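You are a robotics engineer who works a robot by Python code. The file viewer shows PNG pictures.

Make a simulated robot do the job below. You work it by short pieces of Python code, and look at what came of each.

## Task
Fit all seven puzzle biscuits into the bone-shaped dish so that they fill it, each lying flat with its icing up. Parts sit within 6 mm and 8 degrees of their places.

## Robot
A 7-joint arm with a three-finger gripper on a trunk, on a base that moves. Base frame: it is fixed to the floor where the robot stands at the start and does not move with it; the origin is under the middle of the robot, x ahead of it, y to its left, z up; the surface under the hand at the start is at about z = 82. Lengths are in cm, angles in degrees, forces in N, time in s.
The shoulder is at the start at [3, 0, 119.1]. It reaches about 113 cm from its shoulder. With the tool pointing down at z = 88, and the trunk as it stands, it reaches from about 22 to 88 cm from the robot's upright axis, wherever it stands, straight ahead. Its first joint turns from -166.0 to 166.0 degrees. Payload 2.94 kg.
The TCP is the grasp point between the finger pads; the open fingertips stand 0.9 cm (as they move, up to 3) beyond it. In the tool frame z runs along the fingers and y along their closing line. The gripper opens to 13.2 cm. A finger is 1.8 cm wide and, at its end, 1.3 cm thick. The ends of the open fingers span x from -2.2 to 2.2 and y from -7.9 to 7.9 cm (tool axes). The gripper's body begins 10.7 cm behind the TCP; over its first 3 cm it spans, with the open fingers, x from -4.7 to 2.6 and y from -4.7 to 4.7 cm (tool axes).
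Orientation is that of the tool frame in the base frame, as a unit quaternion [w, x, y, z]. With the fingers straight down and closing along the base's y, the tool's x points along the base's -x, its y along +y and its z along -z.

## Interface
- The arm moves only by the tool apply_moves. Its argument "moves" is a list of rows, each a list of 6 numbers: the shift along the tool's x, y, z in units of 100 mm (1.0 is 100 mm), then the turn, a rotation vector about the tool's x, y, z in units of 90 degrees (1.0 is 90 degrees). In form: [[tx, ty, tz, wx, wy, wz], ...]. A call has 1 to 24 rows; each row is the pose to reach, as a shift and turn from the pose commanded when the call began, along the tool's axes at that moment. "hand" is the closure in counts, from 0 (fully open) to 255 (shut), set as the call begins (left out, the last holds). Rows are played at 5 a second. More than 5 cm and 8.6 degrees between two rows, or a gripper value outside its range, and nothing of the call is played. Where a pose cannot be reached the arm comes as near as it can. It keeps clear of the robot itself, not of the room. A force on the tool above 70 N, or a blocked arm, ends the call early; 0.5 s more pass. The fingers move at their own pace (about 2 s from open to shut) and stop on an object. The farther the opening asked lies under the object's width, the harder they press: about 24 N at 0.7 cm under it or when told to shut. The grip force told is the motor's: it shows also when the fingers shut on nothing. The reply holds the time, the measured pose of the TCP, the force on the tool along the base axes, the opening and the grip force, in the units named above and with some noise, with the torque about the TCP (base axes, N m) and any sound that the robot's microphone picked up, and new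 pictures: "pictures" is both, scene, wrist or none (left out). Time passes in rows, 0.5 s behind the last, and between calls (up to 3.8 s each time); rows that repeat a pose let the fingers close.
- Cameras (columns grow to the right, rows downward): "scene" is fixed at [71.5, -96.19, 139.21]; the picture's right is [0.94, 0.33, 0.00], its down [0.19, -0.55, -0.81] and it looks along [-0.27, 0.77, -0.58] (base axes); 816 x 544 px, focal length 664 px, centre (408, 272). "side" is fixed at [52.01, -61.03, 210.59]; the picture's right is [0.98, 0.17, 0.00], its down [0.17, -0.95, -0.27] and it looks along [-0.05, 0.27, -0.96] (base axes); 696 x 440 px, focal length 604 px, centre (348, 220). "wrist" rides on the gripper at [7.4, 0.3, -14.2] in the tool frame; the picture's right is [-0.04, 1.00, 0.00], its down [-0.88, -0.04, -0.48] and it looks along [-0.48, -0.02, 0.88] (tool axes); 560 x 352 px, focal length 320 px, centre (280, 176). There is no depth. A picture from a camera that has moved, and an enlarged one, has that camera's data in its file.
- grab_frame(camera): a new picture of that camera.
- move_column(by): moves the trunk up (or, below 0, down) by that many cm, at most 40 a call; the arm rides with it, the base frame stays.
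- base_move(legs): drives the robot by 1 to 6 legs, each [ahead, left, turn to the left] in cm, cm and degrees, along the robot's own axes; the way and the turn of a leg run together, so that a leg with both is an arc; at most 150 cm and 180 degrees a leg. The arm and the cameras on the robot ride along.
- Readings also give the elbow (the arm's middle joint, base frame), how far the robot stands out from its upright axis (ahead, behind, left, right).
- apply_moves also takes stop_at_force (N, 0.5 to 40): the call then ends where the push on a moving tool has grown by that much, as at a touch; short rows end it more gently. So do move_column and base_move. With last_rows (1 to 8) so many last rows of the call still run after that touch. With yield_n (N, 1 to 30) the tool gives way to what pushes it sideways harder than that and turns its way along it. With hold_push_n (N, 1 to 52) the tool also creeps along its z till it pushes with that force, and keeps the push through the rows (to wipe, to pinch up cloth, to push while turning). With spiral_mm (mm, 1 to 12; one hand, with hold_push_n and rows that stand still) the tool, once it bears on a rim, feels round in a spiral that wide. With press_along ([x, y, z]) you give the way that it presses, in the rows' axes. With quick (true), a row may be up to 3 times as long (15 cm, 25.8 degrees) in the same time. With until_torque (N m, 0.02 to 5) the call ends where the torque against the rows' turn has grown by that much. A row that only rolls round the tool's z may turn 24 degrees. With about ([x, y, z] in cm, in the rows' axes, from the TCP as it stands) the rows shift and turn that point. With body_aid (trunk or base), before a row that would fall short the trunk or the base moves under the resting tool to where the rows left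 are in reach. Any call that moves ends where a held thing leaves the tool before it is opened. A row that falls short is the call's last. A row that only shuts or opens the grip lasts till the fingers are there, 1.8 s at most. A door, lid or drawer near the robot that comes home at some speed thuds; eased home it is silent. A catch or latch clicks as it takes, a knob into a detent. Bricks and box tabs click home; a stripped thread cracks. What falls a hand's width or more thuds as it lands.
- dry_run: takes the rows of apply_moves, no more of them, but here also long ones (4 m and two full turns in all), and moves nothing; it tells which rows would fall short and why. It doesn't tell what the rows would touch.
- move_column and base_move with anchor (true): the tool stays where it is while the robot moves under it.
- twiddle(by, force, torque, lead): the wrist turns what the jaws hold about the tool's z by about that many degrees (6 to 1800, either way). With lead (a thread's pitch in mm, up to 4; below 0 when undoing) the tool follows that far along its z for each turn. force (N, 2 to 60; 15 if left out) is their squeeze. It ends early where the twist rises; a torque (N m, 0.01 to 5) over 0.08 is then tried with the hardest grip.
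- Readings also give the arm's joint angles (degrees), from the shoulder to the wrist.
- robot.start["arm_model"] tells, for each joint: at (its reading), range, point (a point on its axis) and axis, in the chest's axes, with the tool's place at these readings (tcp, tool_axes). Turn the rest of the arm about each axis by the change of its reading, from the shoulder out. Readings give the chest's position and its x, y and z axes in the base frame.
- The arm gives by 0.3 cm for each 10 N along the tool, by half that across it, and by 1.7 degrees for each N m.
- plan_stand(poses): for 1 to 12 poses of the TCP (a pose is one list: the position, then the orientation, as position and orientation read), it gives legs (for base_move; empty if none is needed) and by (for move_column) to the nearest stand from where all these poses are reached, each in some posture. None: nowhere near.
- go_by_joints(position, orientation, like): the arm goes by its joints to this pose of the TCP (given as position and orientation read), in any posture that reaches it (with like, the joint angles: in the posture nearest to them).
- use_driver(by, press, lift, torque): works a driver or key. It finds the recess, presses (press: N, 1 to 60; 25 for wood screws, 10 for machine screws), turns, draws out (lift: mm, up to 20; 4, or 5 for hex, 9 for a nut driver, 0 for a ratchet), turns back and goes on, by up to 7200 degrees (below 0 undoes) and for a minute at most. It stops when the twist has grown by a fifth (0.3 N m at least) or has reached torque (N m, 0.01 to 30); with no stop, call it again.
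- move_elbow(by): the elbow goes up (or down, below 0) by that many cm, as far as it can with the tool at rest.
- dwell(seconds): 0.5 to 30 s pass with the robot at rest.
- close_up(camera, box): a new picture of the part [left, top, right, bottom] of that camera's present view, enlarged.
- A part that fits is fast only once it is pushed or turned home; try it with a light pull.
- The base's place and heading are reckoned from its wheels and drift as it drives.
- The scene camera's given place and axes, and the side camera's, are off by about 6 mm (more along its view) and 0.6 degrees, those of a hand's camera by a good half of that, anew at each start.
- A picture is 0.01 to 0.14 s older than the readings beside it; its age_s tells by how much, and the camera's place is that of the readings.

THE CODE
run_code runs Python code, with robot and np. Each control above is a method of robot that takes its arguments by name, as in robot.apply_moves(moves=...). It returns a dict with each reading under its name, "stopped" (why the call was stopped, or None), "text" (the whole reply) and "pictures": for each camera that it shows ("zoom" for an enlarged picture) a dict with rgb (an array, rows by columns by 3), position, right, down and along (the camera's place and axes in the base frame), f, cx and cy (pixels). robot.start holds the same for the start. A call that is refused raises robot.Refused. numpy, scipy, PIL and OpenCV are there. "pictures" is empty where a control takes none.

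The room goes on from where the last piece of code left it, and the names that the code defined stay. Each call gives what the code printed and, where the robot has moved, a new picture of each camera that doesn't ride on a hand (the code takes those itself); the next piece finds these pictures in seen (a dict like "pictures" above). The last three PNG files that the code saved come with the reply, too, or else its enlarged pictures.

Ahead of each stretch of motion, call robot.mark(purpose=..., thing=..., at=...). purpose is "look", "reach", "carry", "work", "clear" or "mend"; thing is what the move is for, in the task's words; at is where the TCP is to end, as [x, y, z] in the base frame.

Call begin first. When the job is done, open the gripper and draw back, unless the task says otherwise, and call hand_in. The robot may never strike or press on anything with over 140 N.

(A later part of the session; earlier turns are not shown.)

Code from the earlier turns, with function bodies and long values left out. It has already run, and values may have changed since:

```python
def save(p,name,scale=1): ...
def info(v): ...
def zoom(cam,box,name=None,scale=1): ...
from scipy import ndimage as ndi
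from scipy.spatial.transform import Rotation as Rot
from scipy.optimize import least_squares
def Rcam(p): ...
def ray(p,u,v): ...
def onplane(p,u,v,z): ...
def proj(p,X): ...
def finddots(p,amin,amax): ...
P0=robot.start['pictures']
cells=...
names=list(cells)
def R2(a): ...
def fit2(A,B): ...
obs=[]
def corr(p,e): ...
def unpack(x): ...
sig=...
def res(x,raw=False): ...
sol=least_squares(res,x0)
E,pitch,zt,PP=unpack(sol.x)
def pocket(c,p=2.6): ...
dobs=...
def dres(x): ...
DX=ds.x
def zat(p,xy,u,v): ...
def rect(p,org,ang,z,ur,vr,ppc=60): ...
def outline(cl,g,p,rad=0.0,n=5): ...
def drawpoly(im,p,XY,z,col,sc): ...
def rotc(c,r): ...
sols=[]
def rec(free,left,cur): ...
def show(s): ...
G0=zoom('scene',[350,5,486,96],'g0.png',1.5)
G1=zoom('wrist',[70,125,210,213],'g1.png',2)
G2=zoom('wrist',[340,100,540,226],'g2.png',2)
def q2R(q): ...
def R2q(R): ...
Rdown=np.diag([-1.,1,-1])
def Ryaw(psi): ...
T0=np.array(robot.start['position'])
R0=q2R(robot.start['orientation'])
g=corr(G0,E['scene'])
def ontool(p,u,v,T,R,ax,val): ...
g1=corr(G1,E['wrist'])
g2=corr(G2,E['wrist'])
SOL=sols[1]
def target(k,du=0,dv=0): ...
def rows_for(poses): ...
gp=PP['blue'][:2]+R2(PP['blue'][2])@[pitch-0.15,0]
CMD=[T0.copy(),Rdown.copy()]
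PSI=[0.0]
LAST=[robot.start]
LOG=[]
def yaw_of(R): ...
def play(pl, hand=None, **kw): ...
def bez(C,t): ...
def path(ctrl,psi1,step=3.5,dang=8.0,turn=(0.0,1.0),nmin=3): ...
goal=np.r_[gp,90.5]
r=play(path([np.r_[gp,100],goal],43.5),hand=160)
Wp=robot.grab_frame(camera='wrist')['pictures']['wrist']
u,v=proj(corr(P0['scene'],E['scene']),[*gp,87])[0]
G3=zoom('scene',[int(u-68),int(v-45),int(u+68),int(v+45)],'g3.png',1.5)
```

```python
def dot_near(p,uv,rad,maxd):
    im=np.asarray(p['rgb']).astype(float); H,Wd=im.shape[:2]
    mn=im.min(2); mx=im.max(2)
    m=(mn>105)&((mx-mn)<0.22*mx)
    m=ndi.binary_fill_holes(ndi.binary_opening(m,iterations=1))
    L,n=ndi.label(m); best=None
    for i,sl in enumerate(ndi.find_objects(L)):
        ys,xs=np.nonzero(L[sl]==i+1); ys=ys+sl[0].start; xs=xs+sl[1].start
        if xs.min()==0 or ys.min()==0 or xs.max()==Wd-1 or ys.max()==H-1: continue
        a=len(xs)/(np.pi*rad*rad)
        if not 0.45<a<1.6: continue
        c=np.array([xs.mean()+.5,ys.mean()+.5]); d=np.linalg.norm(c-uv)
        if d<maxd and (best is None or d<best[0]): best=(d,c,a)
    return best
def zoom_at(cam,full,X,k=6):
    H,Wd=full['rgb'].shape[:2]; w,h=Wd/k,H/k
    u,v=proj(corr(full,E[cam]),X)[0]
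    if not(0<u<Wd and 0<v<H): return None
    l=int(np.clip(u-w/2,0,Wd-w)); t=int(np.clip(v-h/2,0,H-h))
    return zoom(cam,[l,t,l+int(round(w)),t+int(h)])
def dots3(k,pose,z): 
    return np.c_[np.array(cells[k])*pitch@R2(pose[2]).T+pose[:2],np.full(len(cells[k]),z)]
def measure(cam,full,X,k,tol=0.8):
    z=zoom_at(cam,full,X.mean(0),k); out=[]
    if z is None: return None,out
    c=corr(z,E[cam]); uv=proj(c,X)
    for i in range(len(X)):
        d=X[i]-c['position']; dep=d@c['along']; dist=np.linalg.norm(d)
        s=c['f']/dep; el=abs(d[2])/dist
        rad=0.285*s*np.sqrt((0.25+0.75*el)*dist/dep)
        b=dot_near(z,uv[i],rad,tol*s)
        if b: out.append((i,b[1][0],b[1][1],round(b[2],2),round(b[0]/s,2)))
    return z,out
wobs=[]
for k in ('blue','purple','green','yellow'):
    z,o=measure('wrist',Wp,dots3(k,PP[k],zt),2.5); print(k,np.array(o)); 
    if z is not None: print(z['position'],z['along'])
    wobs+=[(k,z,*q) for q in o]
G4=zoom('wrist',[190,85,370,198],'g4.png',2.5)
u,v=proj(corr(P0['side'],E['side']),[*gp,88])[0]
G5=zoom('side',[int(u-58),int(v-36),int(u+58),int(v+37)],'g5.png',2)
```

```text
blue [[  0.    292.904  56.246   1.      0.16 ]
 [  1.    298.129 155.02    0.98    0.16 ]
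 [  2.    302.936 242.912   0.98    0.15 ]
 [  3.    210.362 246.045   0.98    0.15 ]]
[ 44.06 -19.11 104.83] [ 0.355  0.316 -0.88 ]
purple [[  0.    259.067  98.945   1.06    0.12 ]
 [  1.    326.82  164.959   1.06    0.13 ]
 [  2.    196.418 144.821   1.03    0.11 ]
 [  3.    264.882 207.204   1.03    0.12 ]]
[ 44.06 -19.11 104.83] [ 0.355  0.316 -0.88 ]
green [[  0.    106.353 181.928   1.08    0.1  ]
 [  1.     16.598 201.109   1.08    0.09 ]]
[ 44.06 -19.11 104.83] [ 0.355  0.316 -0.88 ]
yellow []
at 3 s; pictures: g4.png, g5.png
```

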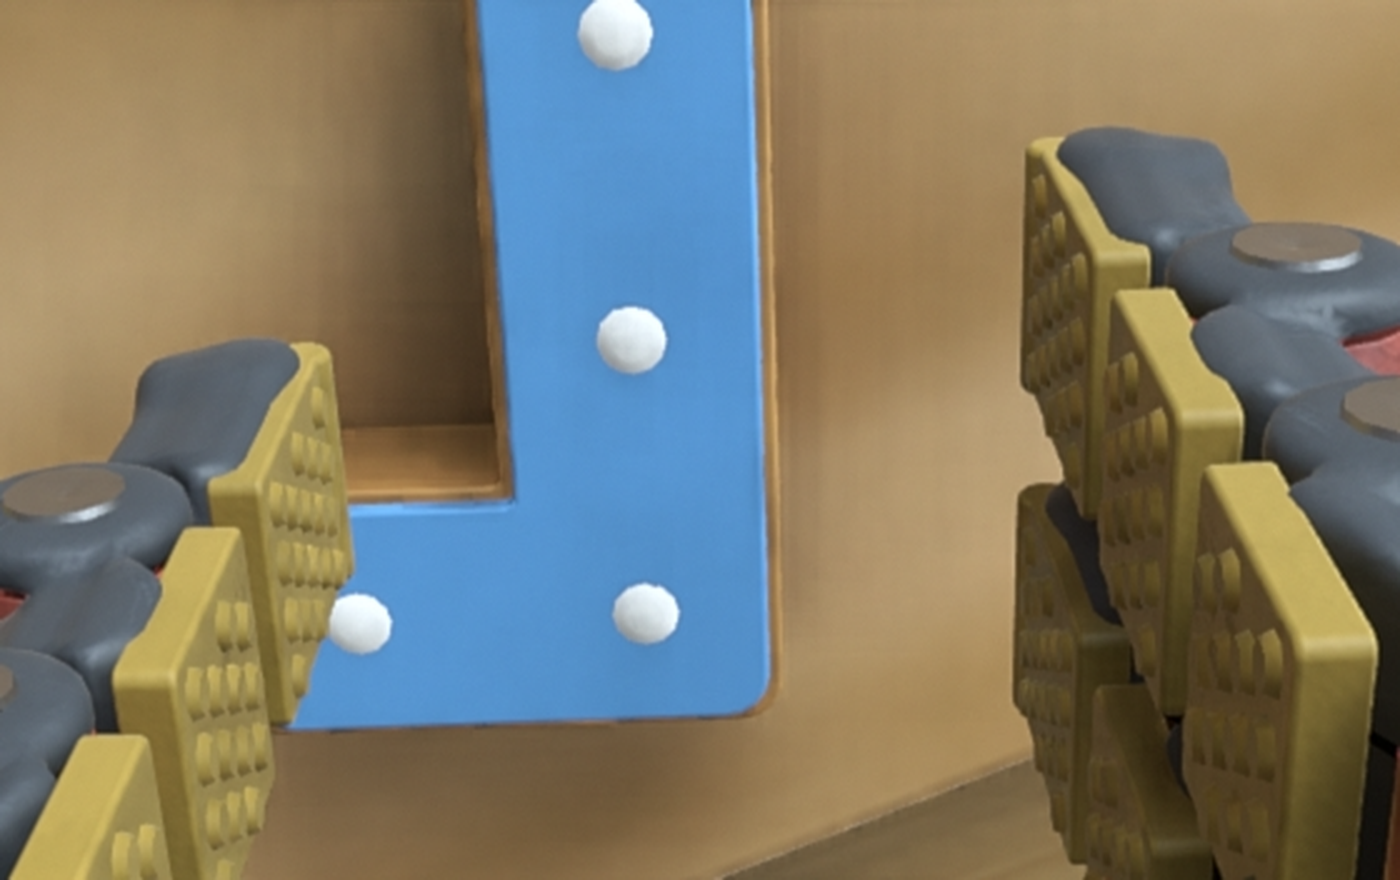

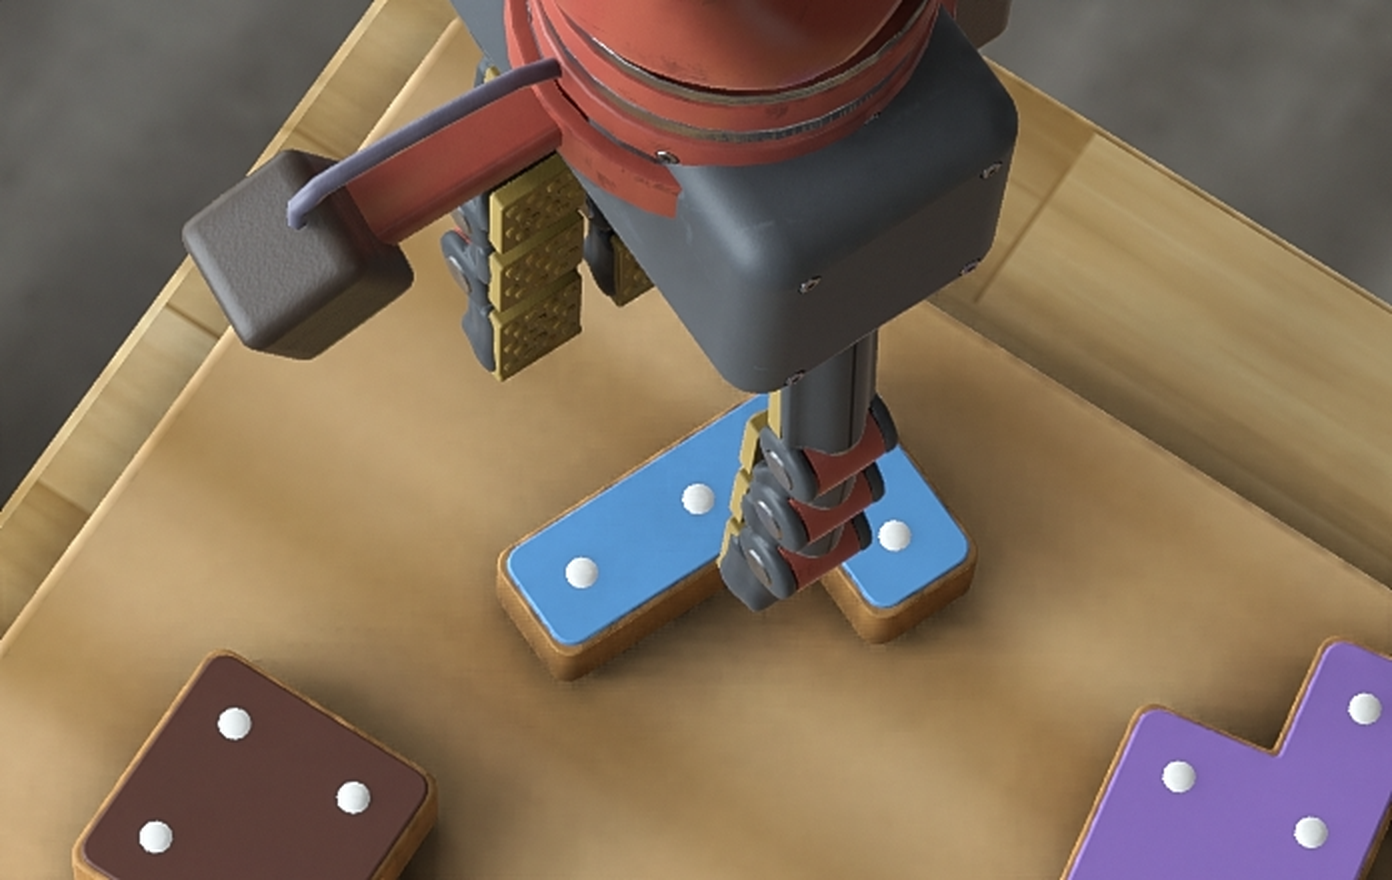

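```python
T1=np.array(LAST[0]['position']); R1=q2R(LAST[0]['orientation'])
print('cam in tool',R0.T@(P0['wrist']['position']-T0),R1.T@(Wp['position']-T1)); print(R0.T@Rcam(P0['wrist'])); print(R1.T@Rcam(Wp))
VIEWS=[(T0,R0),(T1,R1)]
def viewcorr(p,vi,d):
    T,R=VIEWS[vi]; Q=Rot.from_rotvec(np.radians(d[3:])).as_matrix(); q=dict(p)
    q['position']=T+d[:3]+Q@(np.array(p['position'])-T)
    for a in('right','down','along'): q[a]=Q@p[a]
    return q
# finger obs: (cam,pic,view,x,side,dz(0 tip,1 pad top),u,v)
fobs=[('scene',G0,0,2.2,1,0,611/1.5,449/1.5),('scene',G0,0,.4,1,0,729/1.5,463/1.5),('scene',G0,0,-.4,1,0,779/1.5,470/1.5),('scene',G0,0,-2.2,1,0,897/1.5,484/1.5),('scene',G0,0,2.2,1,1,617/1.5,272/1.5),('scene',G0,0,.4,1,1,738/1.5,285/1.5),
('wrist',G1,0,.9,-1,0,598/2,172/2),('wrist',G1,0,-.9,-1,0,665/2,430/2),('wrist',G1,0,.9,-1,1,412/2,352/2),('wrist',G1,0,-.9,-1,1,503/2,627/2),
('wrist',G2,0,2.2,1,0,414/2,65/2),('wrist',G2,0,.4,1,0,382/2,261/2),('wrist',G2,0,-.4,1,0,368/2,339/2),('wrist',G2,0,-2.2,1,0,341/2,510/2),('wrist',G2,0,2.2,1,1,553/2,168/2),('wrist',G2,0,.4,1,1,504/2,381/2),('wrist',G2,0,-2.2,1,1,446/2,652/2),
('scene',G3,1,2.2,1,0,413/1.5,308/1.5),('scene',G3,1,.4,1,0,510/1.5,286/1.5),('scene',G3,1,-.4,1,0,552/1.5,277/1.5),('scene',G3,1,2.2,1,1,415/1.5,168/1.5),
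('wrist',G4,1,2.2,1,0,1026/2.5,139/2.5),('wrist',G4,1,.4,1,0,1020/2.5,386/2.5),('wrist',G4,1,-.4,1,0,1018/2.5,486/2.5),('wrist',G4,1,-2.2,1,0,1012/2.5,701/2.5),('wrist',G4,1,2.2,1,1,1096/2.5,254/2.5),('wrist',G4,1,-2.2,1,1,1069/2.5,865/2.5),
('wrist',G4,1,.9,-1,0,330/2.5,343/2.5),('wrist',G4,1,-.9,-1,0,355/2.5,574/2.5),('wrist',G4,1,.9,-1,1,258/2.5,482/2.5),('wrist',G4,1,-.9,-1,1,291/2.5,727/2.5),
('side',G5,1,2.2,1,0,501/2,381/2),('side',G5,1,.4,1,0,582/2,330/2),('side',G5,1,-.4,1,0,618/2,307/2)]
FW=[13.21,4.93]
allobs=[(k,cam,z,0,i,u,v) for k,cam,z,i,u,v in obs]+[(k,'wrist',z,1,i,u,v) for k,z,i,u,v,_,_ in wobs]
def unpack2(x):
    E_,p_,z_,PP_=unpack(x); return E_,p_,z_,PP_,x[41:46],x[46:55],x[55:].reshape(-1,6)
def res2(x,parts=False):
    E_,p_,z_,PP_,D_,F_,V_=unpack2(x); cache={}
    def cam_(cam,z,vi):
        if id(z) not in cache:
            c=corr(z,E_[cam]); c=viewcorr(c,vi,V_[vi]) if cam=='wrist' else c
            cache[id(z)]=(c['position'],np.array([c['right'],c['down'],c['along']]),c['f'],np.array([c['cx'],c['cy']]))
        return cache[id(z)]
    def pj(c,X):
        y=c[1]@(np.array(X)-c[0]); return c[3]+c[2]*y[:2]/y[2]
    a=[];b=[];c=[]
    for k,cam,z,vi,i,u,v in allobs:
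        xy=PP_[k][:2]+R2(PP_[k][2])@(np.array(cells[k][i])*p_)
        a+=list(pj(cam_(cam,z,vi),[*xy,z_])-[u,v])
    Q=pocket(D_[4],p_)@R2(D_[2]).T+D_[:2]
    for cam,z,i,u,v in dobs: b+=list(pj(cam_(cam,z,0),[*Q[i],D_[3]])-[u,v])
    for cam,z,vi,fx,sd_,top,u,v in fobs:
        T,R=VIEWS[vi]; Qv=Rot.from_rotvec(np.radians(V_[vi][3:])).as_matrix()
        X=T+V_[vi][:3]+Qv@R@[fx,sd_*(FW[vi]/2+F_[3+vi])+F_[5+vi],F_[vi]-top*F_[2]+sd_*F_[7+vi]]
        c+=list(pj(cam_(cam,z,vi),X)-[u,v])
    a,b,c=map(np.array,(a,b,c))
    if parts: return a,b,c
    r=[a/0.4,b/1.0,c/1.5]+[E_[q]/sig[q] for q in E_]+[(V_/[.04,.04,.04,.08,.08,.08]).ravel(),[(F_[0]-0.9)/0.15],F_[3:9]/0.1]
    return np.concatenate(r)
x2=np.r_[sol.x,DX,0.9,2.8,2.6,np.zeros(6),np.zeros(12)]
s2=least_squares(res2,x2); sd=np.sqrt(np.diag(np.linalg.inv(s2.jac.T@s2.jac)))
print(*unpack2(s2.x),sep='\n'); print(sd[:23],sd[41:55]); a,b,c=res2(s2.x,True); print(a.std(),b.std(),c.std()); print(c.reshape(-1,2).T.round(1))
```

```text
cam in tool [  7.447   0.465 -14.155] [  7.296   0.324 -14.205]
[[-0.047 -0.878 -0.476]
 [ 0.999 -0.042 -0.022]
 [-0.    -0.477  0.879]]
[[-0.043 -0.88  -0.473]
 [ 0.999 -0.038 -0.02 ]
 [ 0.    -0.474  0.881]]
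{'scene': array([-0.42 ,  0.447,  0.029,  0.041,  0.452, -0.434]), 'side': array([ 0.044, -0.107,  0.032,  0.032, -0.181,  0.127]), 'wrist': array([ 0.126,  0.328,  0.185,  0.069,  0.142, -0.251])}
2.5966329216163664
84.66678782962153
{'brown': array([ 42.356, -20.045, -23.345]), 'blue': array([ 48.134, -16.08 ,  43.481]), 'purple': array([ 58.858, -20.632, -14.419]), 'yellow': array([ 49.944, -28.841,  12.131]), 'green': array([ 59.481, -25.832, -36.968]), 'orange': array([ 72.656, -25.915, -55.917]), 'pink': array([ 65.984, -40.72 ,  76.706])}
[ 44.657 -45.95  -24.184  83.546   0.083]
[ 0.908  2.79   2.568  0.122  0.064  0.098  0.015 -0.055  0.009]
[[ 0.031 -0.     0.01   0.031 -0.101  0.043]
 [-0.027  0.004 -0.006 -0.039 -0.055 -0.014]]
[0.155 0.123 0.191 0.024 0.084 0.06  0.211 0.217 0.251 0.092 0.091 0.1   0.056 0.062 0.112 0.067 0.079 0.088 0.005 0.137 0.037 0.054 0.151] [0.066 0.081 0.105 0.138 0.004 0.124 0.128 0.016 0.018 0.011 0.052 0.051 0.024 0.022]
0.09845489662738223 0.7229670145079712 2.139369524498698
[[ 1.5  0.3  1.6  1.5 -0.2 -2.1 -2.3 -3.1  3.8  0.8  0.9  1.4  2.   2.1 -4.  -1.5  0.  -0.7 -1.  -0.7  0.8  2.4  2.3  2.1  2.3 -5.5 -3.6 -3.7 -3.2  3.1  3.
  -1.3 -0.5 -0.3]
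 [ 0.5  0.4 -0.1 -0.1  0.5  0.6  0.5 -5.   2.6  2.  -0.  -1.4 -0.6 -3.   0.8  3.3  3.7 -1.6 -1.6 -2.   2.1 -1.9 -2.2 -1.4 -1.3 -1.6  3.8 -0.8 -2.1 -0.2  2.6
   1.1  0.7  0.7]]
at 3 s; pictures: none, as the robot has not moved
```

```python
E,pitch,zt,PP,DX,FF,_=unpack2(s2.x)
PAIRS=[(T0,R0,P0['wrist']),(T1,R1,Wp)]
def handeye():
    t=np.mean([R.T@(np.array(w['position'])-T) for T,R,w in PAIRS]+[np.array([7.4,.3,-14.2])]*3,0)
    Rc=Rot.from_matrix([R.T@Rcam(w) for T,R,w in PAIRS]).mean().as_matrix()
    return t,Rc
def toolpose(add=True):
    w=robot.grab_frame(camera='wrist')['pictures']['wrist']; r=LAST[0]
    if add: PAIRS.append((np.array(r['position']),q2R(r['orientation']),{k:v for k,v in w.items() if k!='rgb'}))
    t,Rc=handeye(); R=Rcam(w)@Rc.T; T=np.array(w['position'])-R@t
    print('  cam-derived',T,'err',T-CMD[0],'yaw',round(yaw_of(R),2),'tilt',np.degrees(R[:2,2]))
    return T,R,w
def ext(w): return 3.0-(10-np.sqrt(100-(w/2-0.43)**2))
def cnt(w): return int(round((1-w/13.21)*255))
ZB=zt-1.72
T,R,w=toolpose(False)
err=(T+T1)/2-CMD[0]
gp=PP['blue'][:2]+R2(PP['blue'][2])@[pitch-0.15,0]
goal=np.r_[gp,ZB+0.85+ext(2.44)]; print(goal)
robot.mark(purpose='reach',thing='blue puzzle biscuit',at=goal.tolist())
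g=goal-err
r=play(path([g+[0,0,2],g],PP['blue'][2],step=1.6))
T,R,w=toolpose()
G6=zoom_at('scene',P0['scene'],np.r_[gp,85]); save(G6,'g6.png',1.5); save(w,'w.png',2)
```

```text
cam-derived [ 49.591 -14.191  90.641] err [-0.108  0.227  0.141] yaw 43.66 tilt [-0.193  0.254]
[ 49.91  -14.396  86.766]
t 4.7 rows 6 stopped None pos [49.7, -14.3, 86.66] err [-0.343  0.298  0.035] yaw 43.54 cmd 43.48 tilt [-0.191  0.17 ] F [0.2, 0.0, 0.3] w 4.93 grip 0.1
  cam-derived [ 49.796 -14.456  86.745] err [-0.248  0.142  0.12 ] yaw 43.72 tilt [-0.286  0.155]
at 5 s; pictures: scene, side, g6.png, w.png
```

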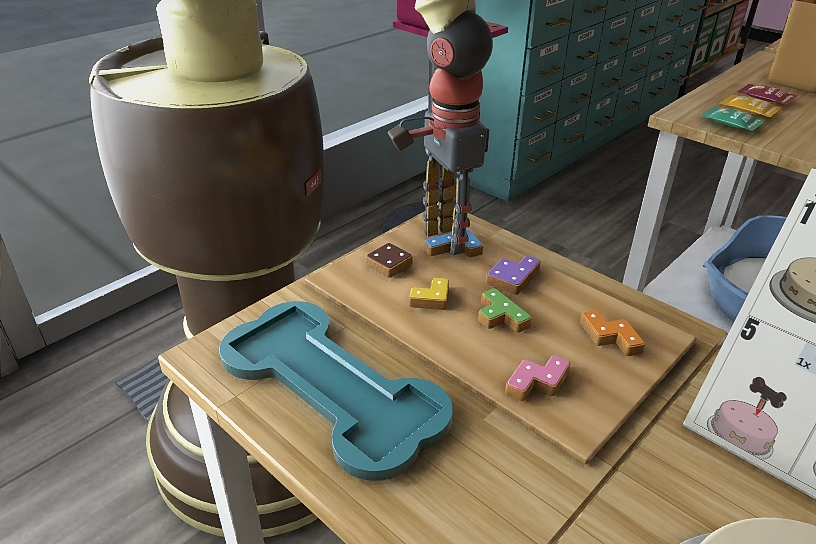

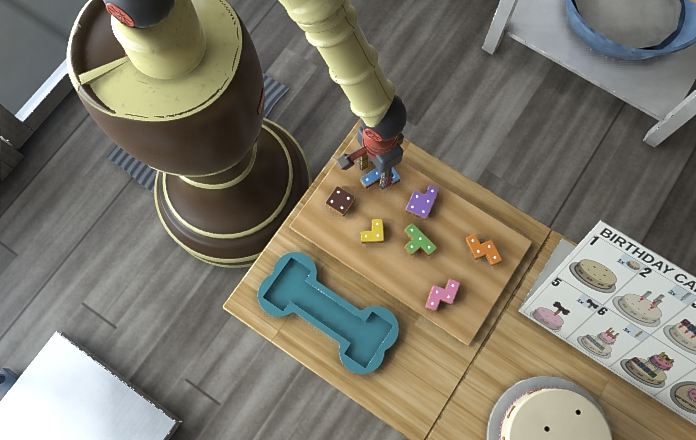

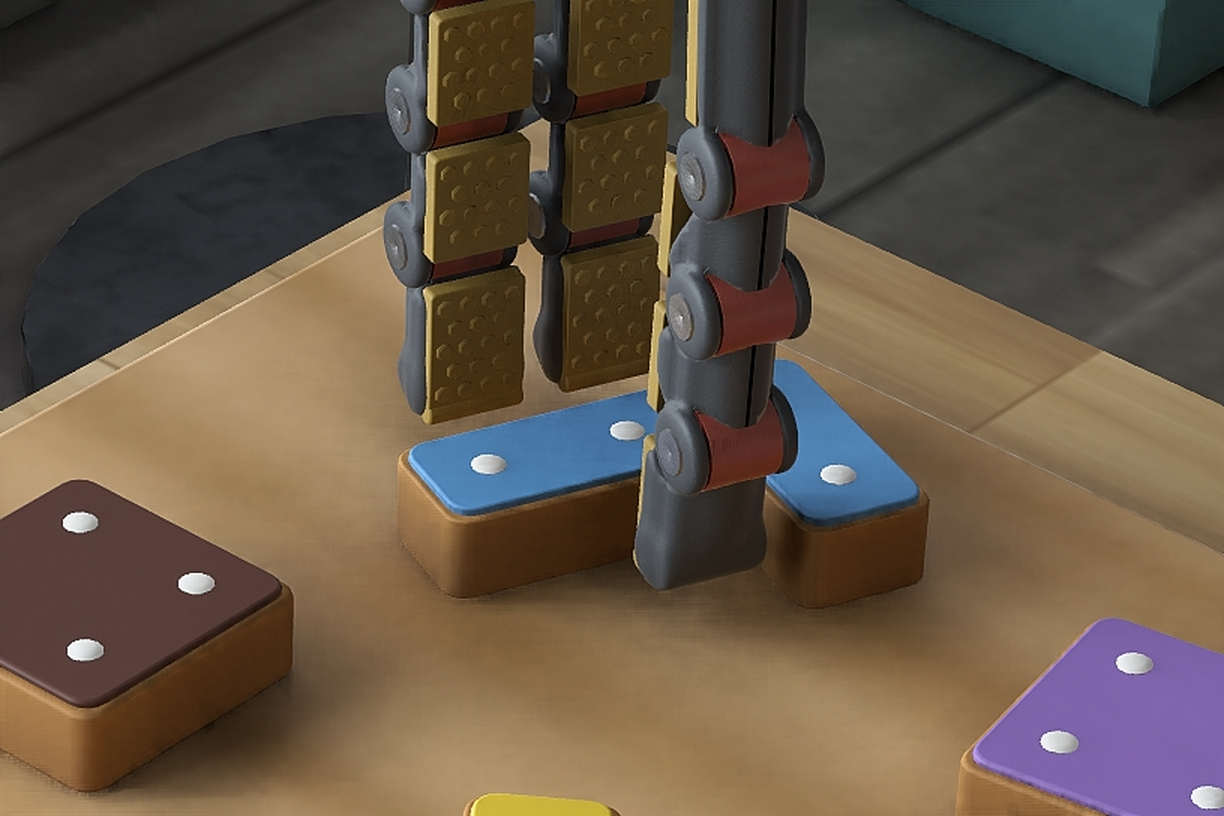

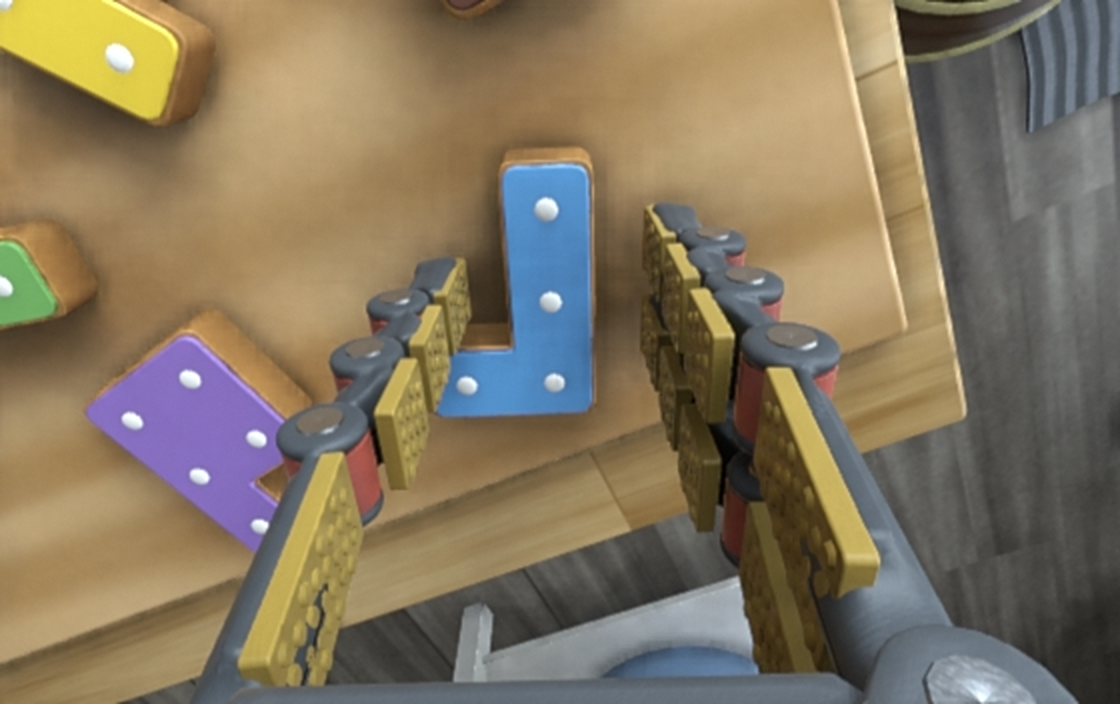

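```python
z,o=measure('wrist',w,dots3('blue',PP['blue'],zt),2.2); print(np.array(o))
VIEWS.append((T,R)); allobs+=[('blue','wrist',z,2,i,u,v) for i,u,v,_,_ in o]
z,o=measure('wrist',w,dots3('purple',PP['purple'],zt),2.2); print(np.array(o))
allobs+=[('purple','wrist',z,2,i,u,v) for i,u,v,a,_ in o if i!=4]
r=play([(CMD[0],PSI[0])],hand=cnt(1.95))
T,R,w=toolpose()
G6=zoom_at('scene',P0['scene'],np.r_[gp,85]); save(G6,'g6.png',1.5)
z,o=measure('wrist',w,dots3('blue',PP['blue'],zt),2.2); print(np.array(o)); save(z,'w.png',2)
```

```text
[[  0.    296.912  48.253   1.02    0.14 ]
 [  1.    301.83  150.056   1.01    0.12 ]
 [  2.    306.018 238.474   1.      0.11 ]
 [  3.    209.592 241.84    0.98    0.12 ]]
[[  0.    208.772  96.459   1.04    0.14 ]
 [  1.    281.728 161.772   1.05    0.12 ]
 [  2.    145.411 142.065   1.03    0.13 ]
 [  3.    219.224 202.912   1.03    0.11 ]
 [  4.    285.424 257.714   0.97    0.12 ]]
t 6.2 rows 1 stopped None pos [49.74, -14.28, 86.71] err [-0.303  0.318  0.085] yaw 43.54 cmd 43.48 tilt [-0.021 -0.255] F [1.5, -0.5, 1.6] w 2.48 grip 14.1
  cam-derived [ 49.892 -14.339  86.65 ] err [-0.152  0.259  0.025] yaw 43.62 tilt [-0.026 -0.303]
[[  0.    301.628  49.92    1.      0.02 ]
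 [  1.    306.178 151.093   0.96    0.03 ]
 [  2.    309.593 240.054   0.98    0.03 ]]
at 6 s; pictures: scene, side, g6.png, w.png
```

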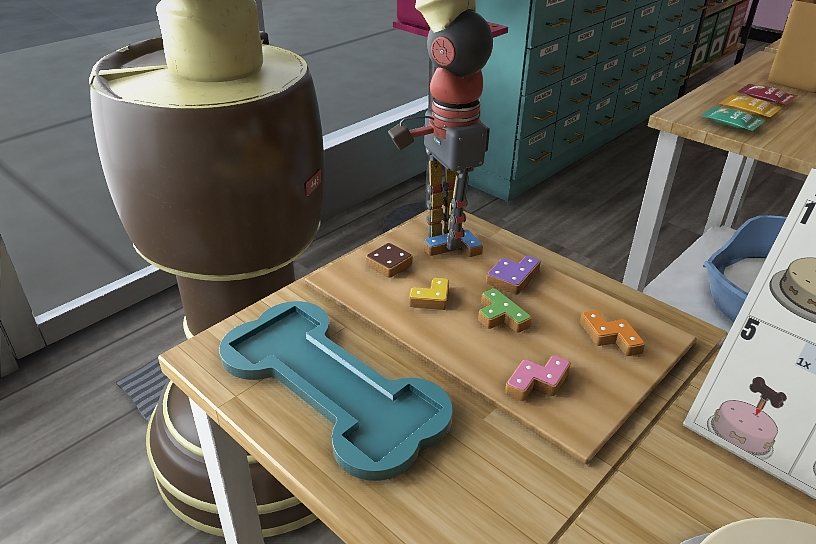

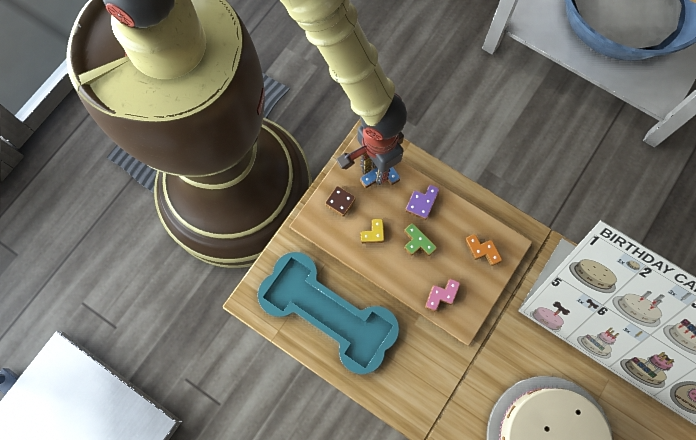

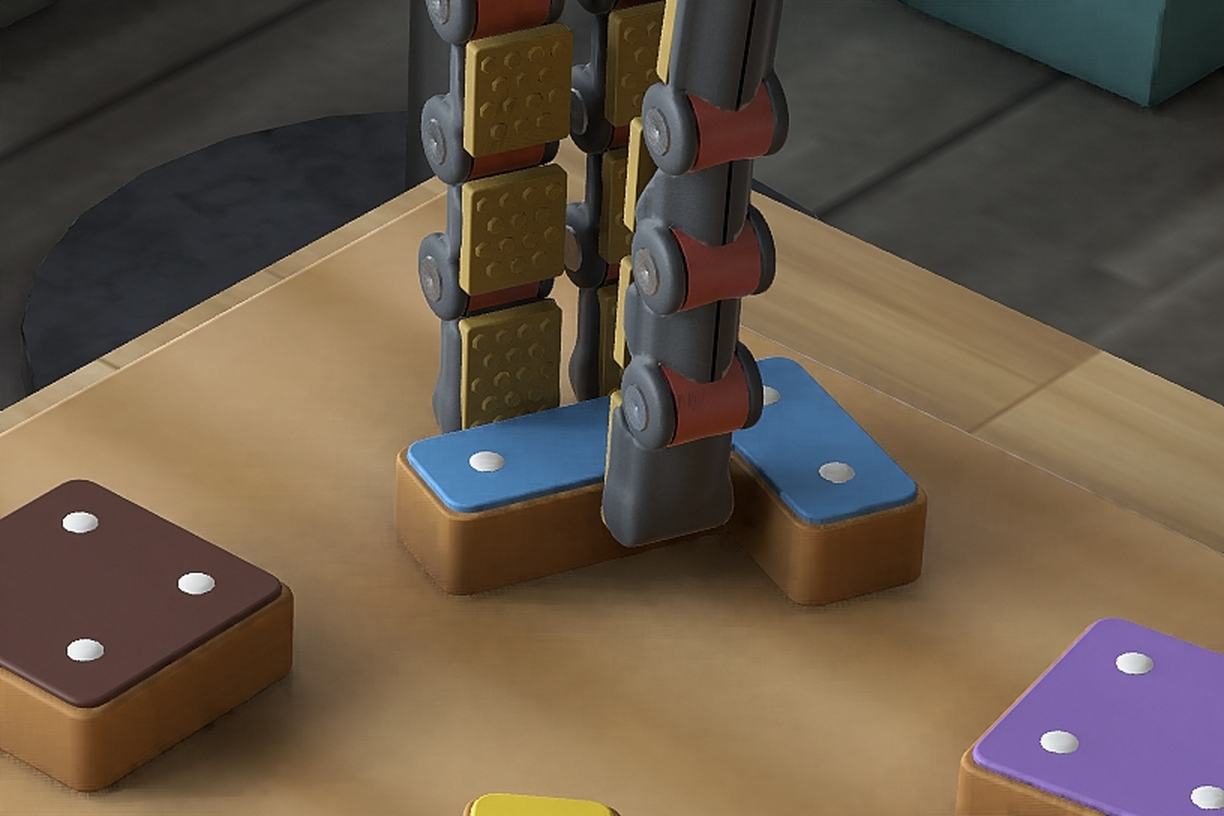

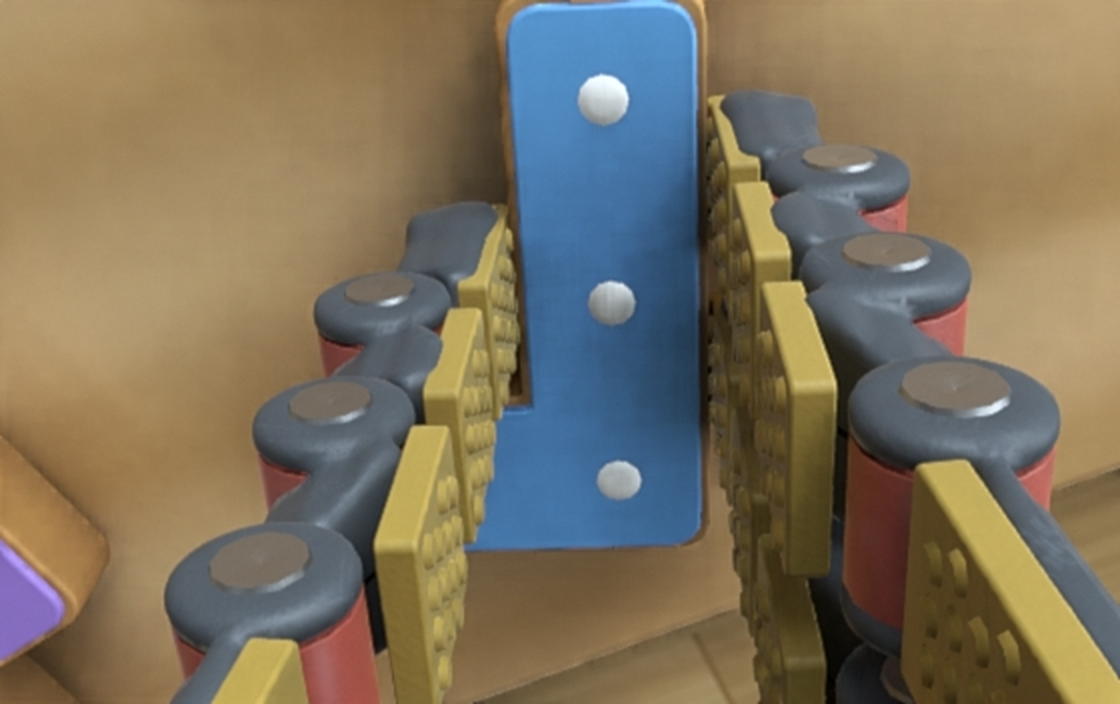

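```python
def fitpiece(k,pose,z0,cams=('scene','side'),fixz=False,verbose=True,tol=0.8):
    X=dots3(k,pose,z0); O=[]; pics={}
    for cam in cams:
        z,o=measure(cam,P0[cam],X,6,tol); pics[cam]=z
        c=corr(z,E[cam])
        if verbose: print(' ',cam,[(q[0],float(q[3]),float(q[4])) for q in o])
        am=max([q[3] for q in o],default=1)
        O+=[(c,q[0],q[1],q[2],cam) for q in o if q[3]>0.88*am and q[3]>0.75]
    def f(x):
        X=dots3(k,x[:3],x[3]); r=[(proj(c,X[i])[0]-[u,v])/0.3 for c,i,u,v,_ in O]
        return np.concatenate(r+[[(x[3]-z0)/(0.003 if fixz else 0.15),(x[2]-pose[2])/3,(x[0]-pose[0]),(x[1]-pose[1])]])
    s=least_squares(f,np.r_[pose,z0]); sd=np.sqrt(np.diag(np.linalg.inv(s.jac.T@s.jac)))
    if verbose: print(' ',k,s.x,'sd',sd,'n',len(O),'rms px',round(float(np.sqrt(np.mean(s.fun[:-4]**2))*0.3),2) if O else None)
    return s.x,pics,O
def indish(k,pose):
    t=target(k); c=np.mean(cells[k],0)*pitch
    d=R2(-DX[2])@(pose[:2]+R2(pose[2])@c-t[:2]-R2(t[2])@c)
    return np.r_[d,(pose[2]-t[2]+180)%360-180]
BIAS={'blue':(-.05,.02),'yellow':(-.05,-.01),'pink':(-.05,0),'purple':(.05,-.02),'brown':(.05,.01),'orange':(.05,0),'green':(0,0)}
ZF=DX[3]-0.93; ZR=DX[3]
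def cmd_for(pose,tg):
    d=(tg[2]-pose[2]+180)%360-180
    Tn=CMD[0][:2]+ERR[:2]
    return tg[:2]+R2(d)@(Tn-pose[:2])-ERR[:2],PSI[0]+d
ERR=np.array([-0.2,0.24,0.08])
x,pics,O=fitpiece('blue',PP['blue'],zt,fixz=True)
tg=target('blue',*BIAS['blue'])
xy,psi=cmd_for(x[:3],tg); zg=CMD[0][2]
hover=ZR+0.6
goal=np.r_[xy,zg+hover-ZB]; print(goal,psi)
pl=path([CMD[0]+[0,0,7],CMD[0]+[0,0,9],goal+[0,0,7],goal+[0,0,5],goal],psi,step=3.0,turn=(0.1,0.85))
print(np.array([np.r_[p,a] for p,a in pl]))
robot.mark(purpose='carry',thing='blue puzzle biscuit',at=(np.r_[xy,zg+ZF-ZB+0.2]+ERR).tolist())
r=play(pl)
T,R,w=toolpose()
x,pics,O=fitpiece('blue',tg,hover+1.72); print('in dish',indish('blue',x[:3]),'bottom',x[3]-1.72)
save(pics['scene'],'a.png',1.5); save(pics['side'],'b.png',1.5); save(w,'w.png',2)
```

```text
scene [(0, 0.9, 0.05), (1, 1.1, 0.42), (3, 0.83, 0.05)]
  side [(0, 0.99, 0.08), (1, 0.76, 0.12), (3, 1.0, 0.07)]
  blue [ 48.083 -15.791  42.216  84.692] sd [0.007 0.01  0.155 0.003] n 3 rms px 4.99
[ 34.667 -40.531  87.825] 67.08047096812655
[[ 50.042 -14.601  87.353  43.481]
 [ 49.974 -14.715  89.116  43.481]
 [ 49.31  -15.836  91.542  44.774]
 [ 48.059 -17.944  92.878  47.124]
 [ 46.67  -20.288  93.554  49.474]
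 [ 45.249 -22.684  93.913  51.824]
 [ 43.819 -25.096  94.078  54.174]
 [ 42.386 -27.513  94.101  56.524]
 [ 40.954 -29.928  93.998  58.874]
 [ 39.526 -32.336  93.765  61.225]
 [ 38.108 -34.729  93.371  63.575]
 [ 36.714 -37.08   92.726  65.925]
 [ 35.418 -39.266  91.556  67.08 ]
 [ 34.743 -40.404  89.687  67.08 ]
 [ 34.668 -40.529  88.293  67.08 ]
 [ 34.667 -40.531  87.825  67.08 ]]
t 9.7 rows 16 stopped None pos [34.72, -40.39, 88.03] err [0.053 0.141 0.205] yaw 66.84 cmd 67.08 tilt [-0.224 -0.285] F [0.1, -0.2, -0.1] w 2.48 grip 14.0
  cam-derived [ 34.66  -40.379  87.981] err [-0.007  0.152  0.157] yaw 66.94 tilt [-0.152 -0.081]
  scene [(0, 0.92, 0.18), (1, 0.63, 0.62), (3, 0.9, 0.13)]
  side [(0, 1.02, 0.33), (3, 1.01, 0.25)]
  blue [ 33.638 -42.579  66.601  85.91 ] sd [0.007 0.009 0.101 0.01 ] n 4 rms px 0.2
in dish [ 0.208 -0.132  0.786] bottom 84.18956159169109
at 10 s; pictures: scene, side, a.png, b.png, w.png
```

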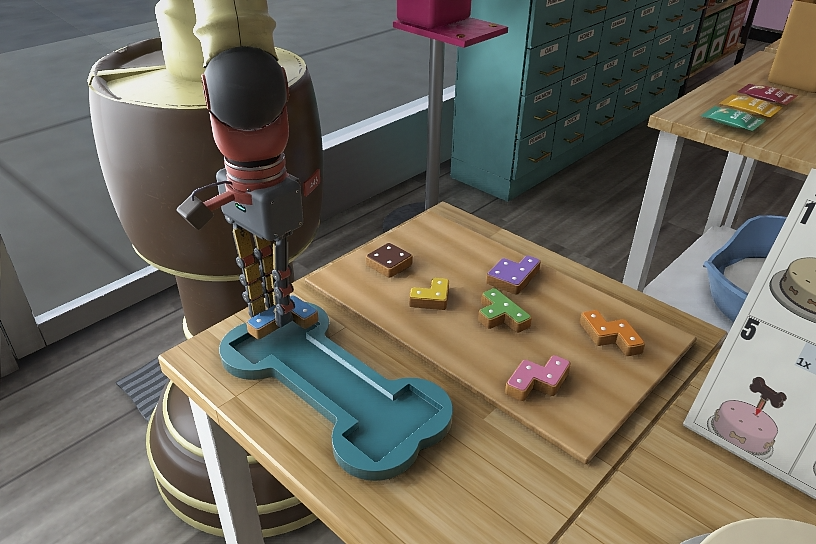

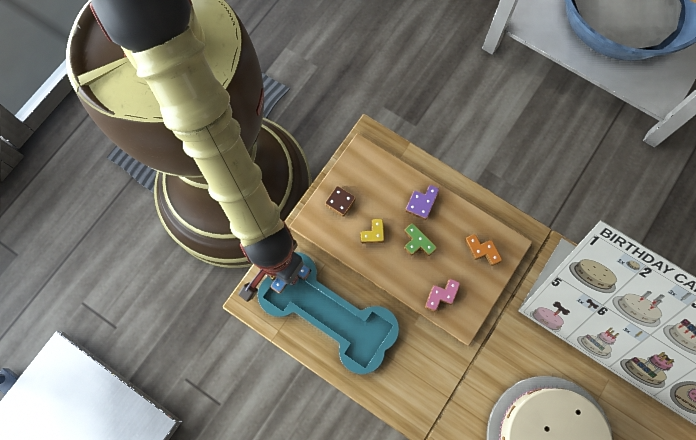

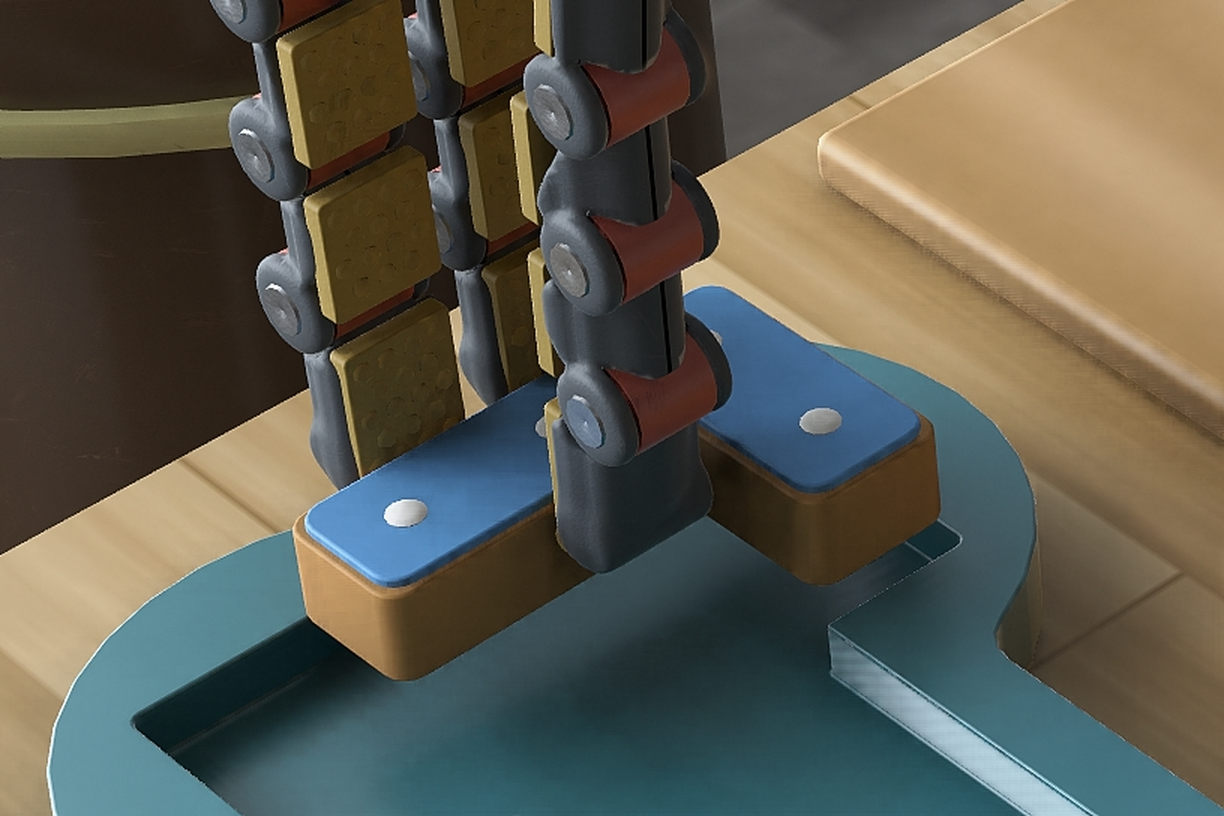

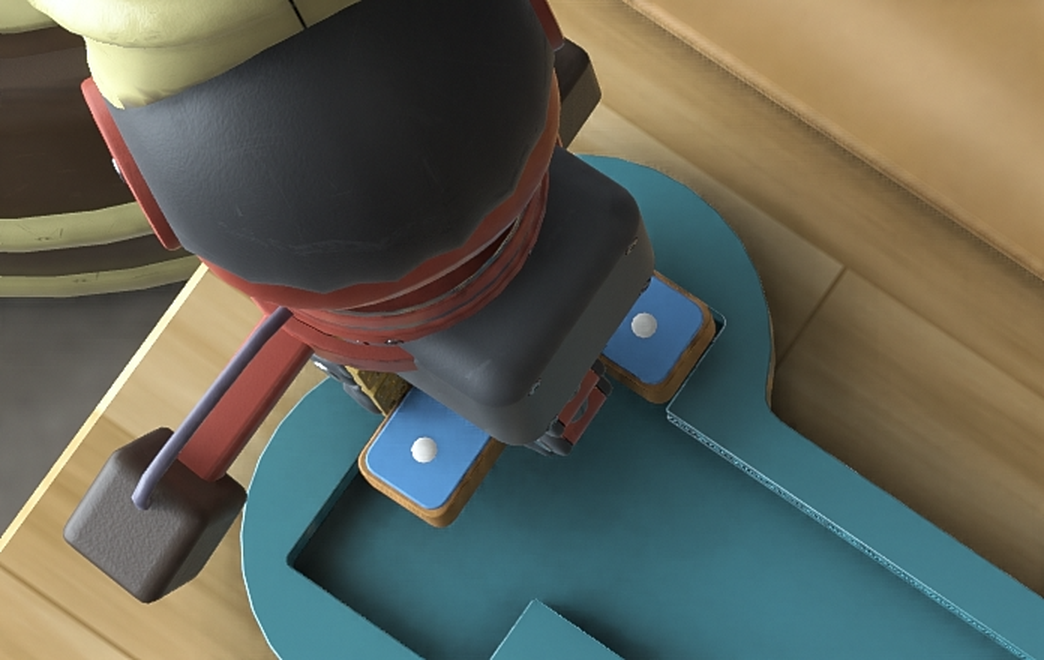

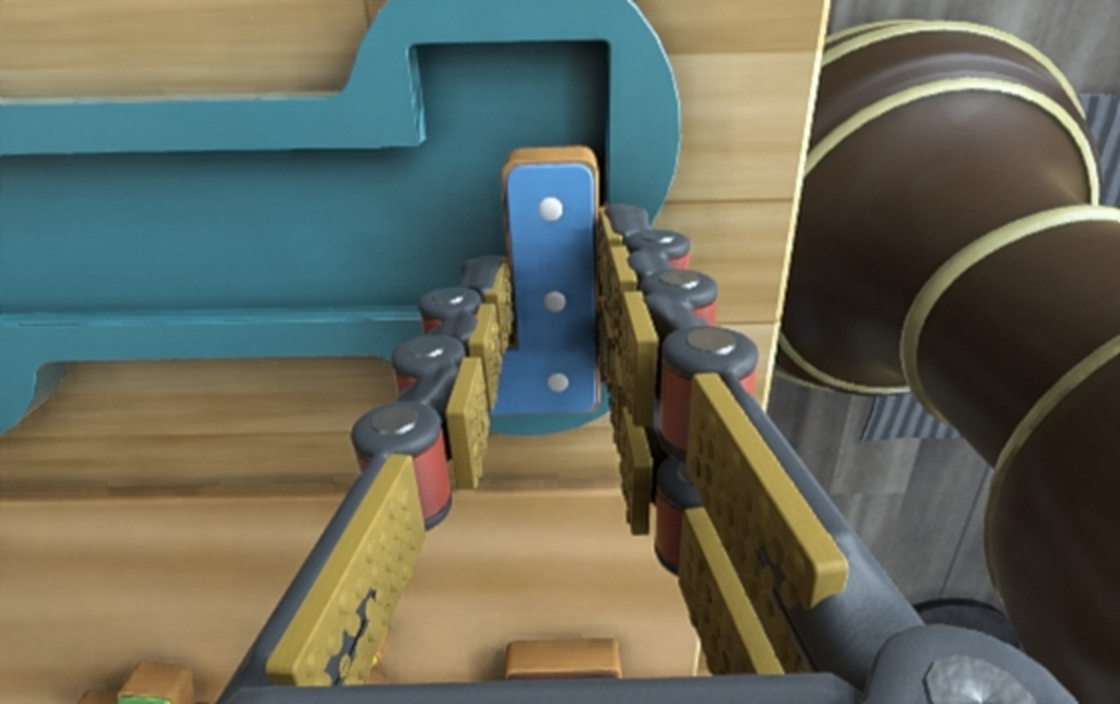

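```python
def dot_near(p,uv,rad,maxd):
    im=np.asarray(p['rgb']).astype(float); H,Wd=im.shape[:2]
    mn=im.min(2); mx=im.max(2); sat=(mx-mn)/np.maximum(mx,1)
    m=(mn>85)&(sat<0.2)
    m=ndi.binary_fill_holes(ndi.binary_opening(m,iterations=1))
    L,n=ndi.label(m); best=None
    for i,sl in enumerate(ndi.find_objects(L)):
        ys,xs=np.nonzero(L[sl]==i+1); ys=ys+sl[0].start; xs=xs+sl[1].start
        if xs.min()<7 or ys.min()<7 or xs.max()>Wd-8 or ys.max()>H-8: continue
        if not 0.45<len(xs)/(np.pi*rad*rad)<1.6: continue
        if np.hypot(xs.mean()-uv[0],ys.mean()-uv[1])>maxd: continue
        s=(slice(ys.min()-7,ys.max()+8),slice(xs.min()-7,xs.max()+8)); B=L[s]==i+1; I=im[s]
        ring=ndi.binary_dilation(B,iterations=5)&~ndi.binary_dilation(B,iterations=2)
        ch=I/np.maximum(I.sum(2,keepdims=True),1); bg=np.median(ch[ring],0); fg=np.median(ch[B],0)
        if np.median(sat[s][ring])<0.24: continue
        if (np.linalg.norm(ch[ring]-bg,axis=1)<0.5*np.linalg.norm(fg-bg)).mean()<0.9: continue
        # half-level edge in the darkest channel of the icing
        cidx=int(np.argmin(bg)); G=I[:,:,cidx]; b=np.median(G[ring]); f=np.percentile(G[B],25)
        wgt=np.clip((G-b)/max(f-b,1),0,1)*ndi.binary_dilation(B,iterations=2); wgt[wgt<0.2]=0; wgt[ndi.binary_erosion(B)]=1
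        yy,xx=np.mgrid[s]; c=np.array([(wgt*xx).sum(),(wgt*yy).sum()])/wgt.sum()+.5
        d=np.linalg.norm(c-uv)
        if best is None or d<best[0]: best=(d,c,wgt.sum()/(np.pi*rad*rad))
    return best
x,pics,O=fitpiece('blue',x[:3],x[3]); print('in dish',indish('blue',x[:3]),'bottom',x[3]-1.72)
def lower(k,x,zbot,frac=1.0,stop=4):
    tg=target(k,*BIAS[k]); xy,psi=cmd_for(x[:3],tg)
    z0=CMD[0][2]; dz=x[3]-1.72-zbot; p0=CMD[0].copy(); a0=PSI[0]
    n=max(3,int(np.ceil((dz-0.3)/0.25)))
    pl=[(np.r_[p0[:2]+0.7*(xy-p0[:2]),z0-0.08],a0+0.7*(psi-a0)),(np.r_[xy,z0-0.18],psi),(np.r_[xy,z0-0.3],psi)]
    pl+=[(np.r_[xy,z0-0.3-(dz-0.3)*(i+1)/n],psi) for i in range(n)]
    return play(pl,stop_at_force=stop)
assert len(O)>=3 and abs(x[3]-85.91)<0.06
r=lower('blue',x,ZF+0.2)
T,R,w=toolpose()
x,pics,O=fitpiece('blue',tg,ZF+0.2+1.72); print('in dish',indish('blue',x[:3]),'bottom',x[3]-1.72,'floor',ZF)
save(pics['scene'],'a.png',1.5); save(pics['side'],'b.png',1.5); save(w,'w.png',2)
```

```text
scene [(0, 0.91, 0.01), (3, 0.92, 0.01)]
  side [(0, 1.04, 0.02), (3, 1.07, 0.01)]
  blue [ 33.633 -42.577  66.582  85.908] sd [0.007 0.009 0.101 0.01 ] n 4 rms px 0.26
in dish [ 0.203 -0.133  0.766] bottom 84.18759549224691
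t 11.6 rows 8 stopped None pos [34.37, -40.17, 86.6] err [-0.123  0.104  0.147] yaw 66.43 cmd 66.31 tilt [0.254 0.03 ] F [0.5, -0.4, -0.3] w 2.48 grip 13.8
  cam-derived [ 34.42  -40.131  86.507] err [-0.073  0.143  0.053] yaw 66.38 tilt [0.182 0.127]
  scene [(0, 0.91, 0.09), (3, 0.95, 0.05)]
  side [(0, 1.03, 0.06), (3, 1.06, 0.08)]
  blue [ 33.374 -42.316  66.361  84.436] sd [0.007 0.009 0.102 0.01 ] n 4 rms px 0.35
in dish [-0.127 -0.003  0.545] bottom 82.7160221071942 floor 82.61636497817294
at 12 s; pictures: scene, side, a.png, b.png, w.png
```

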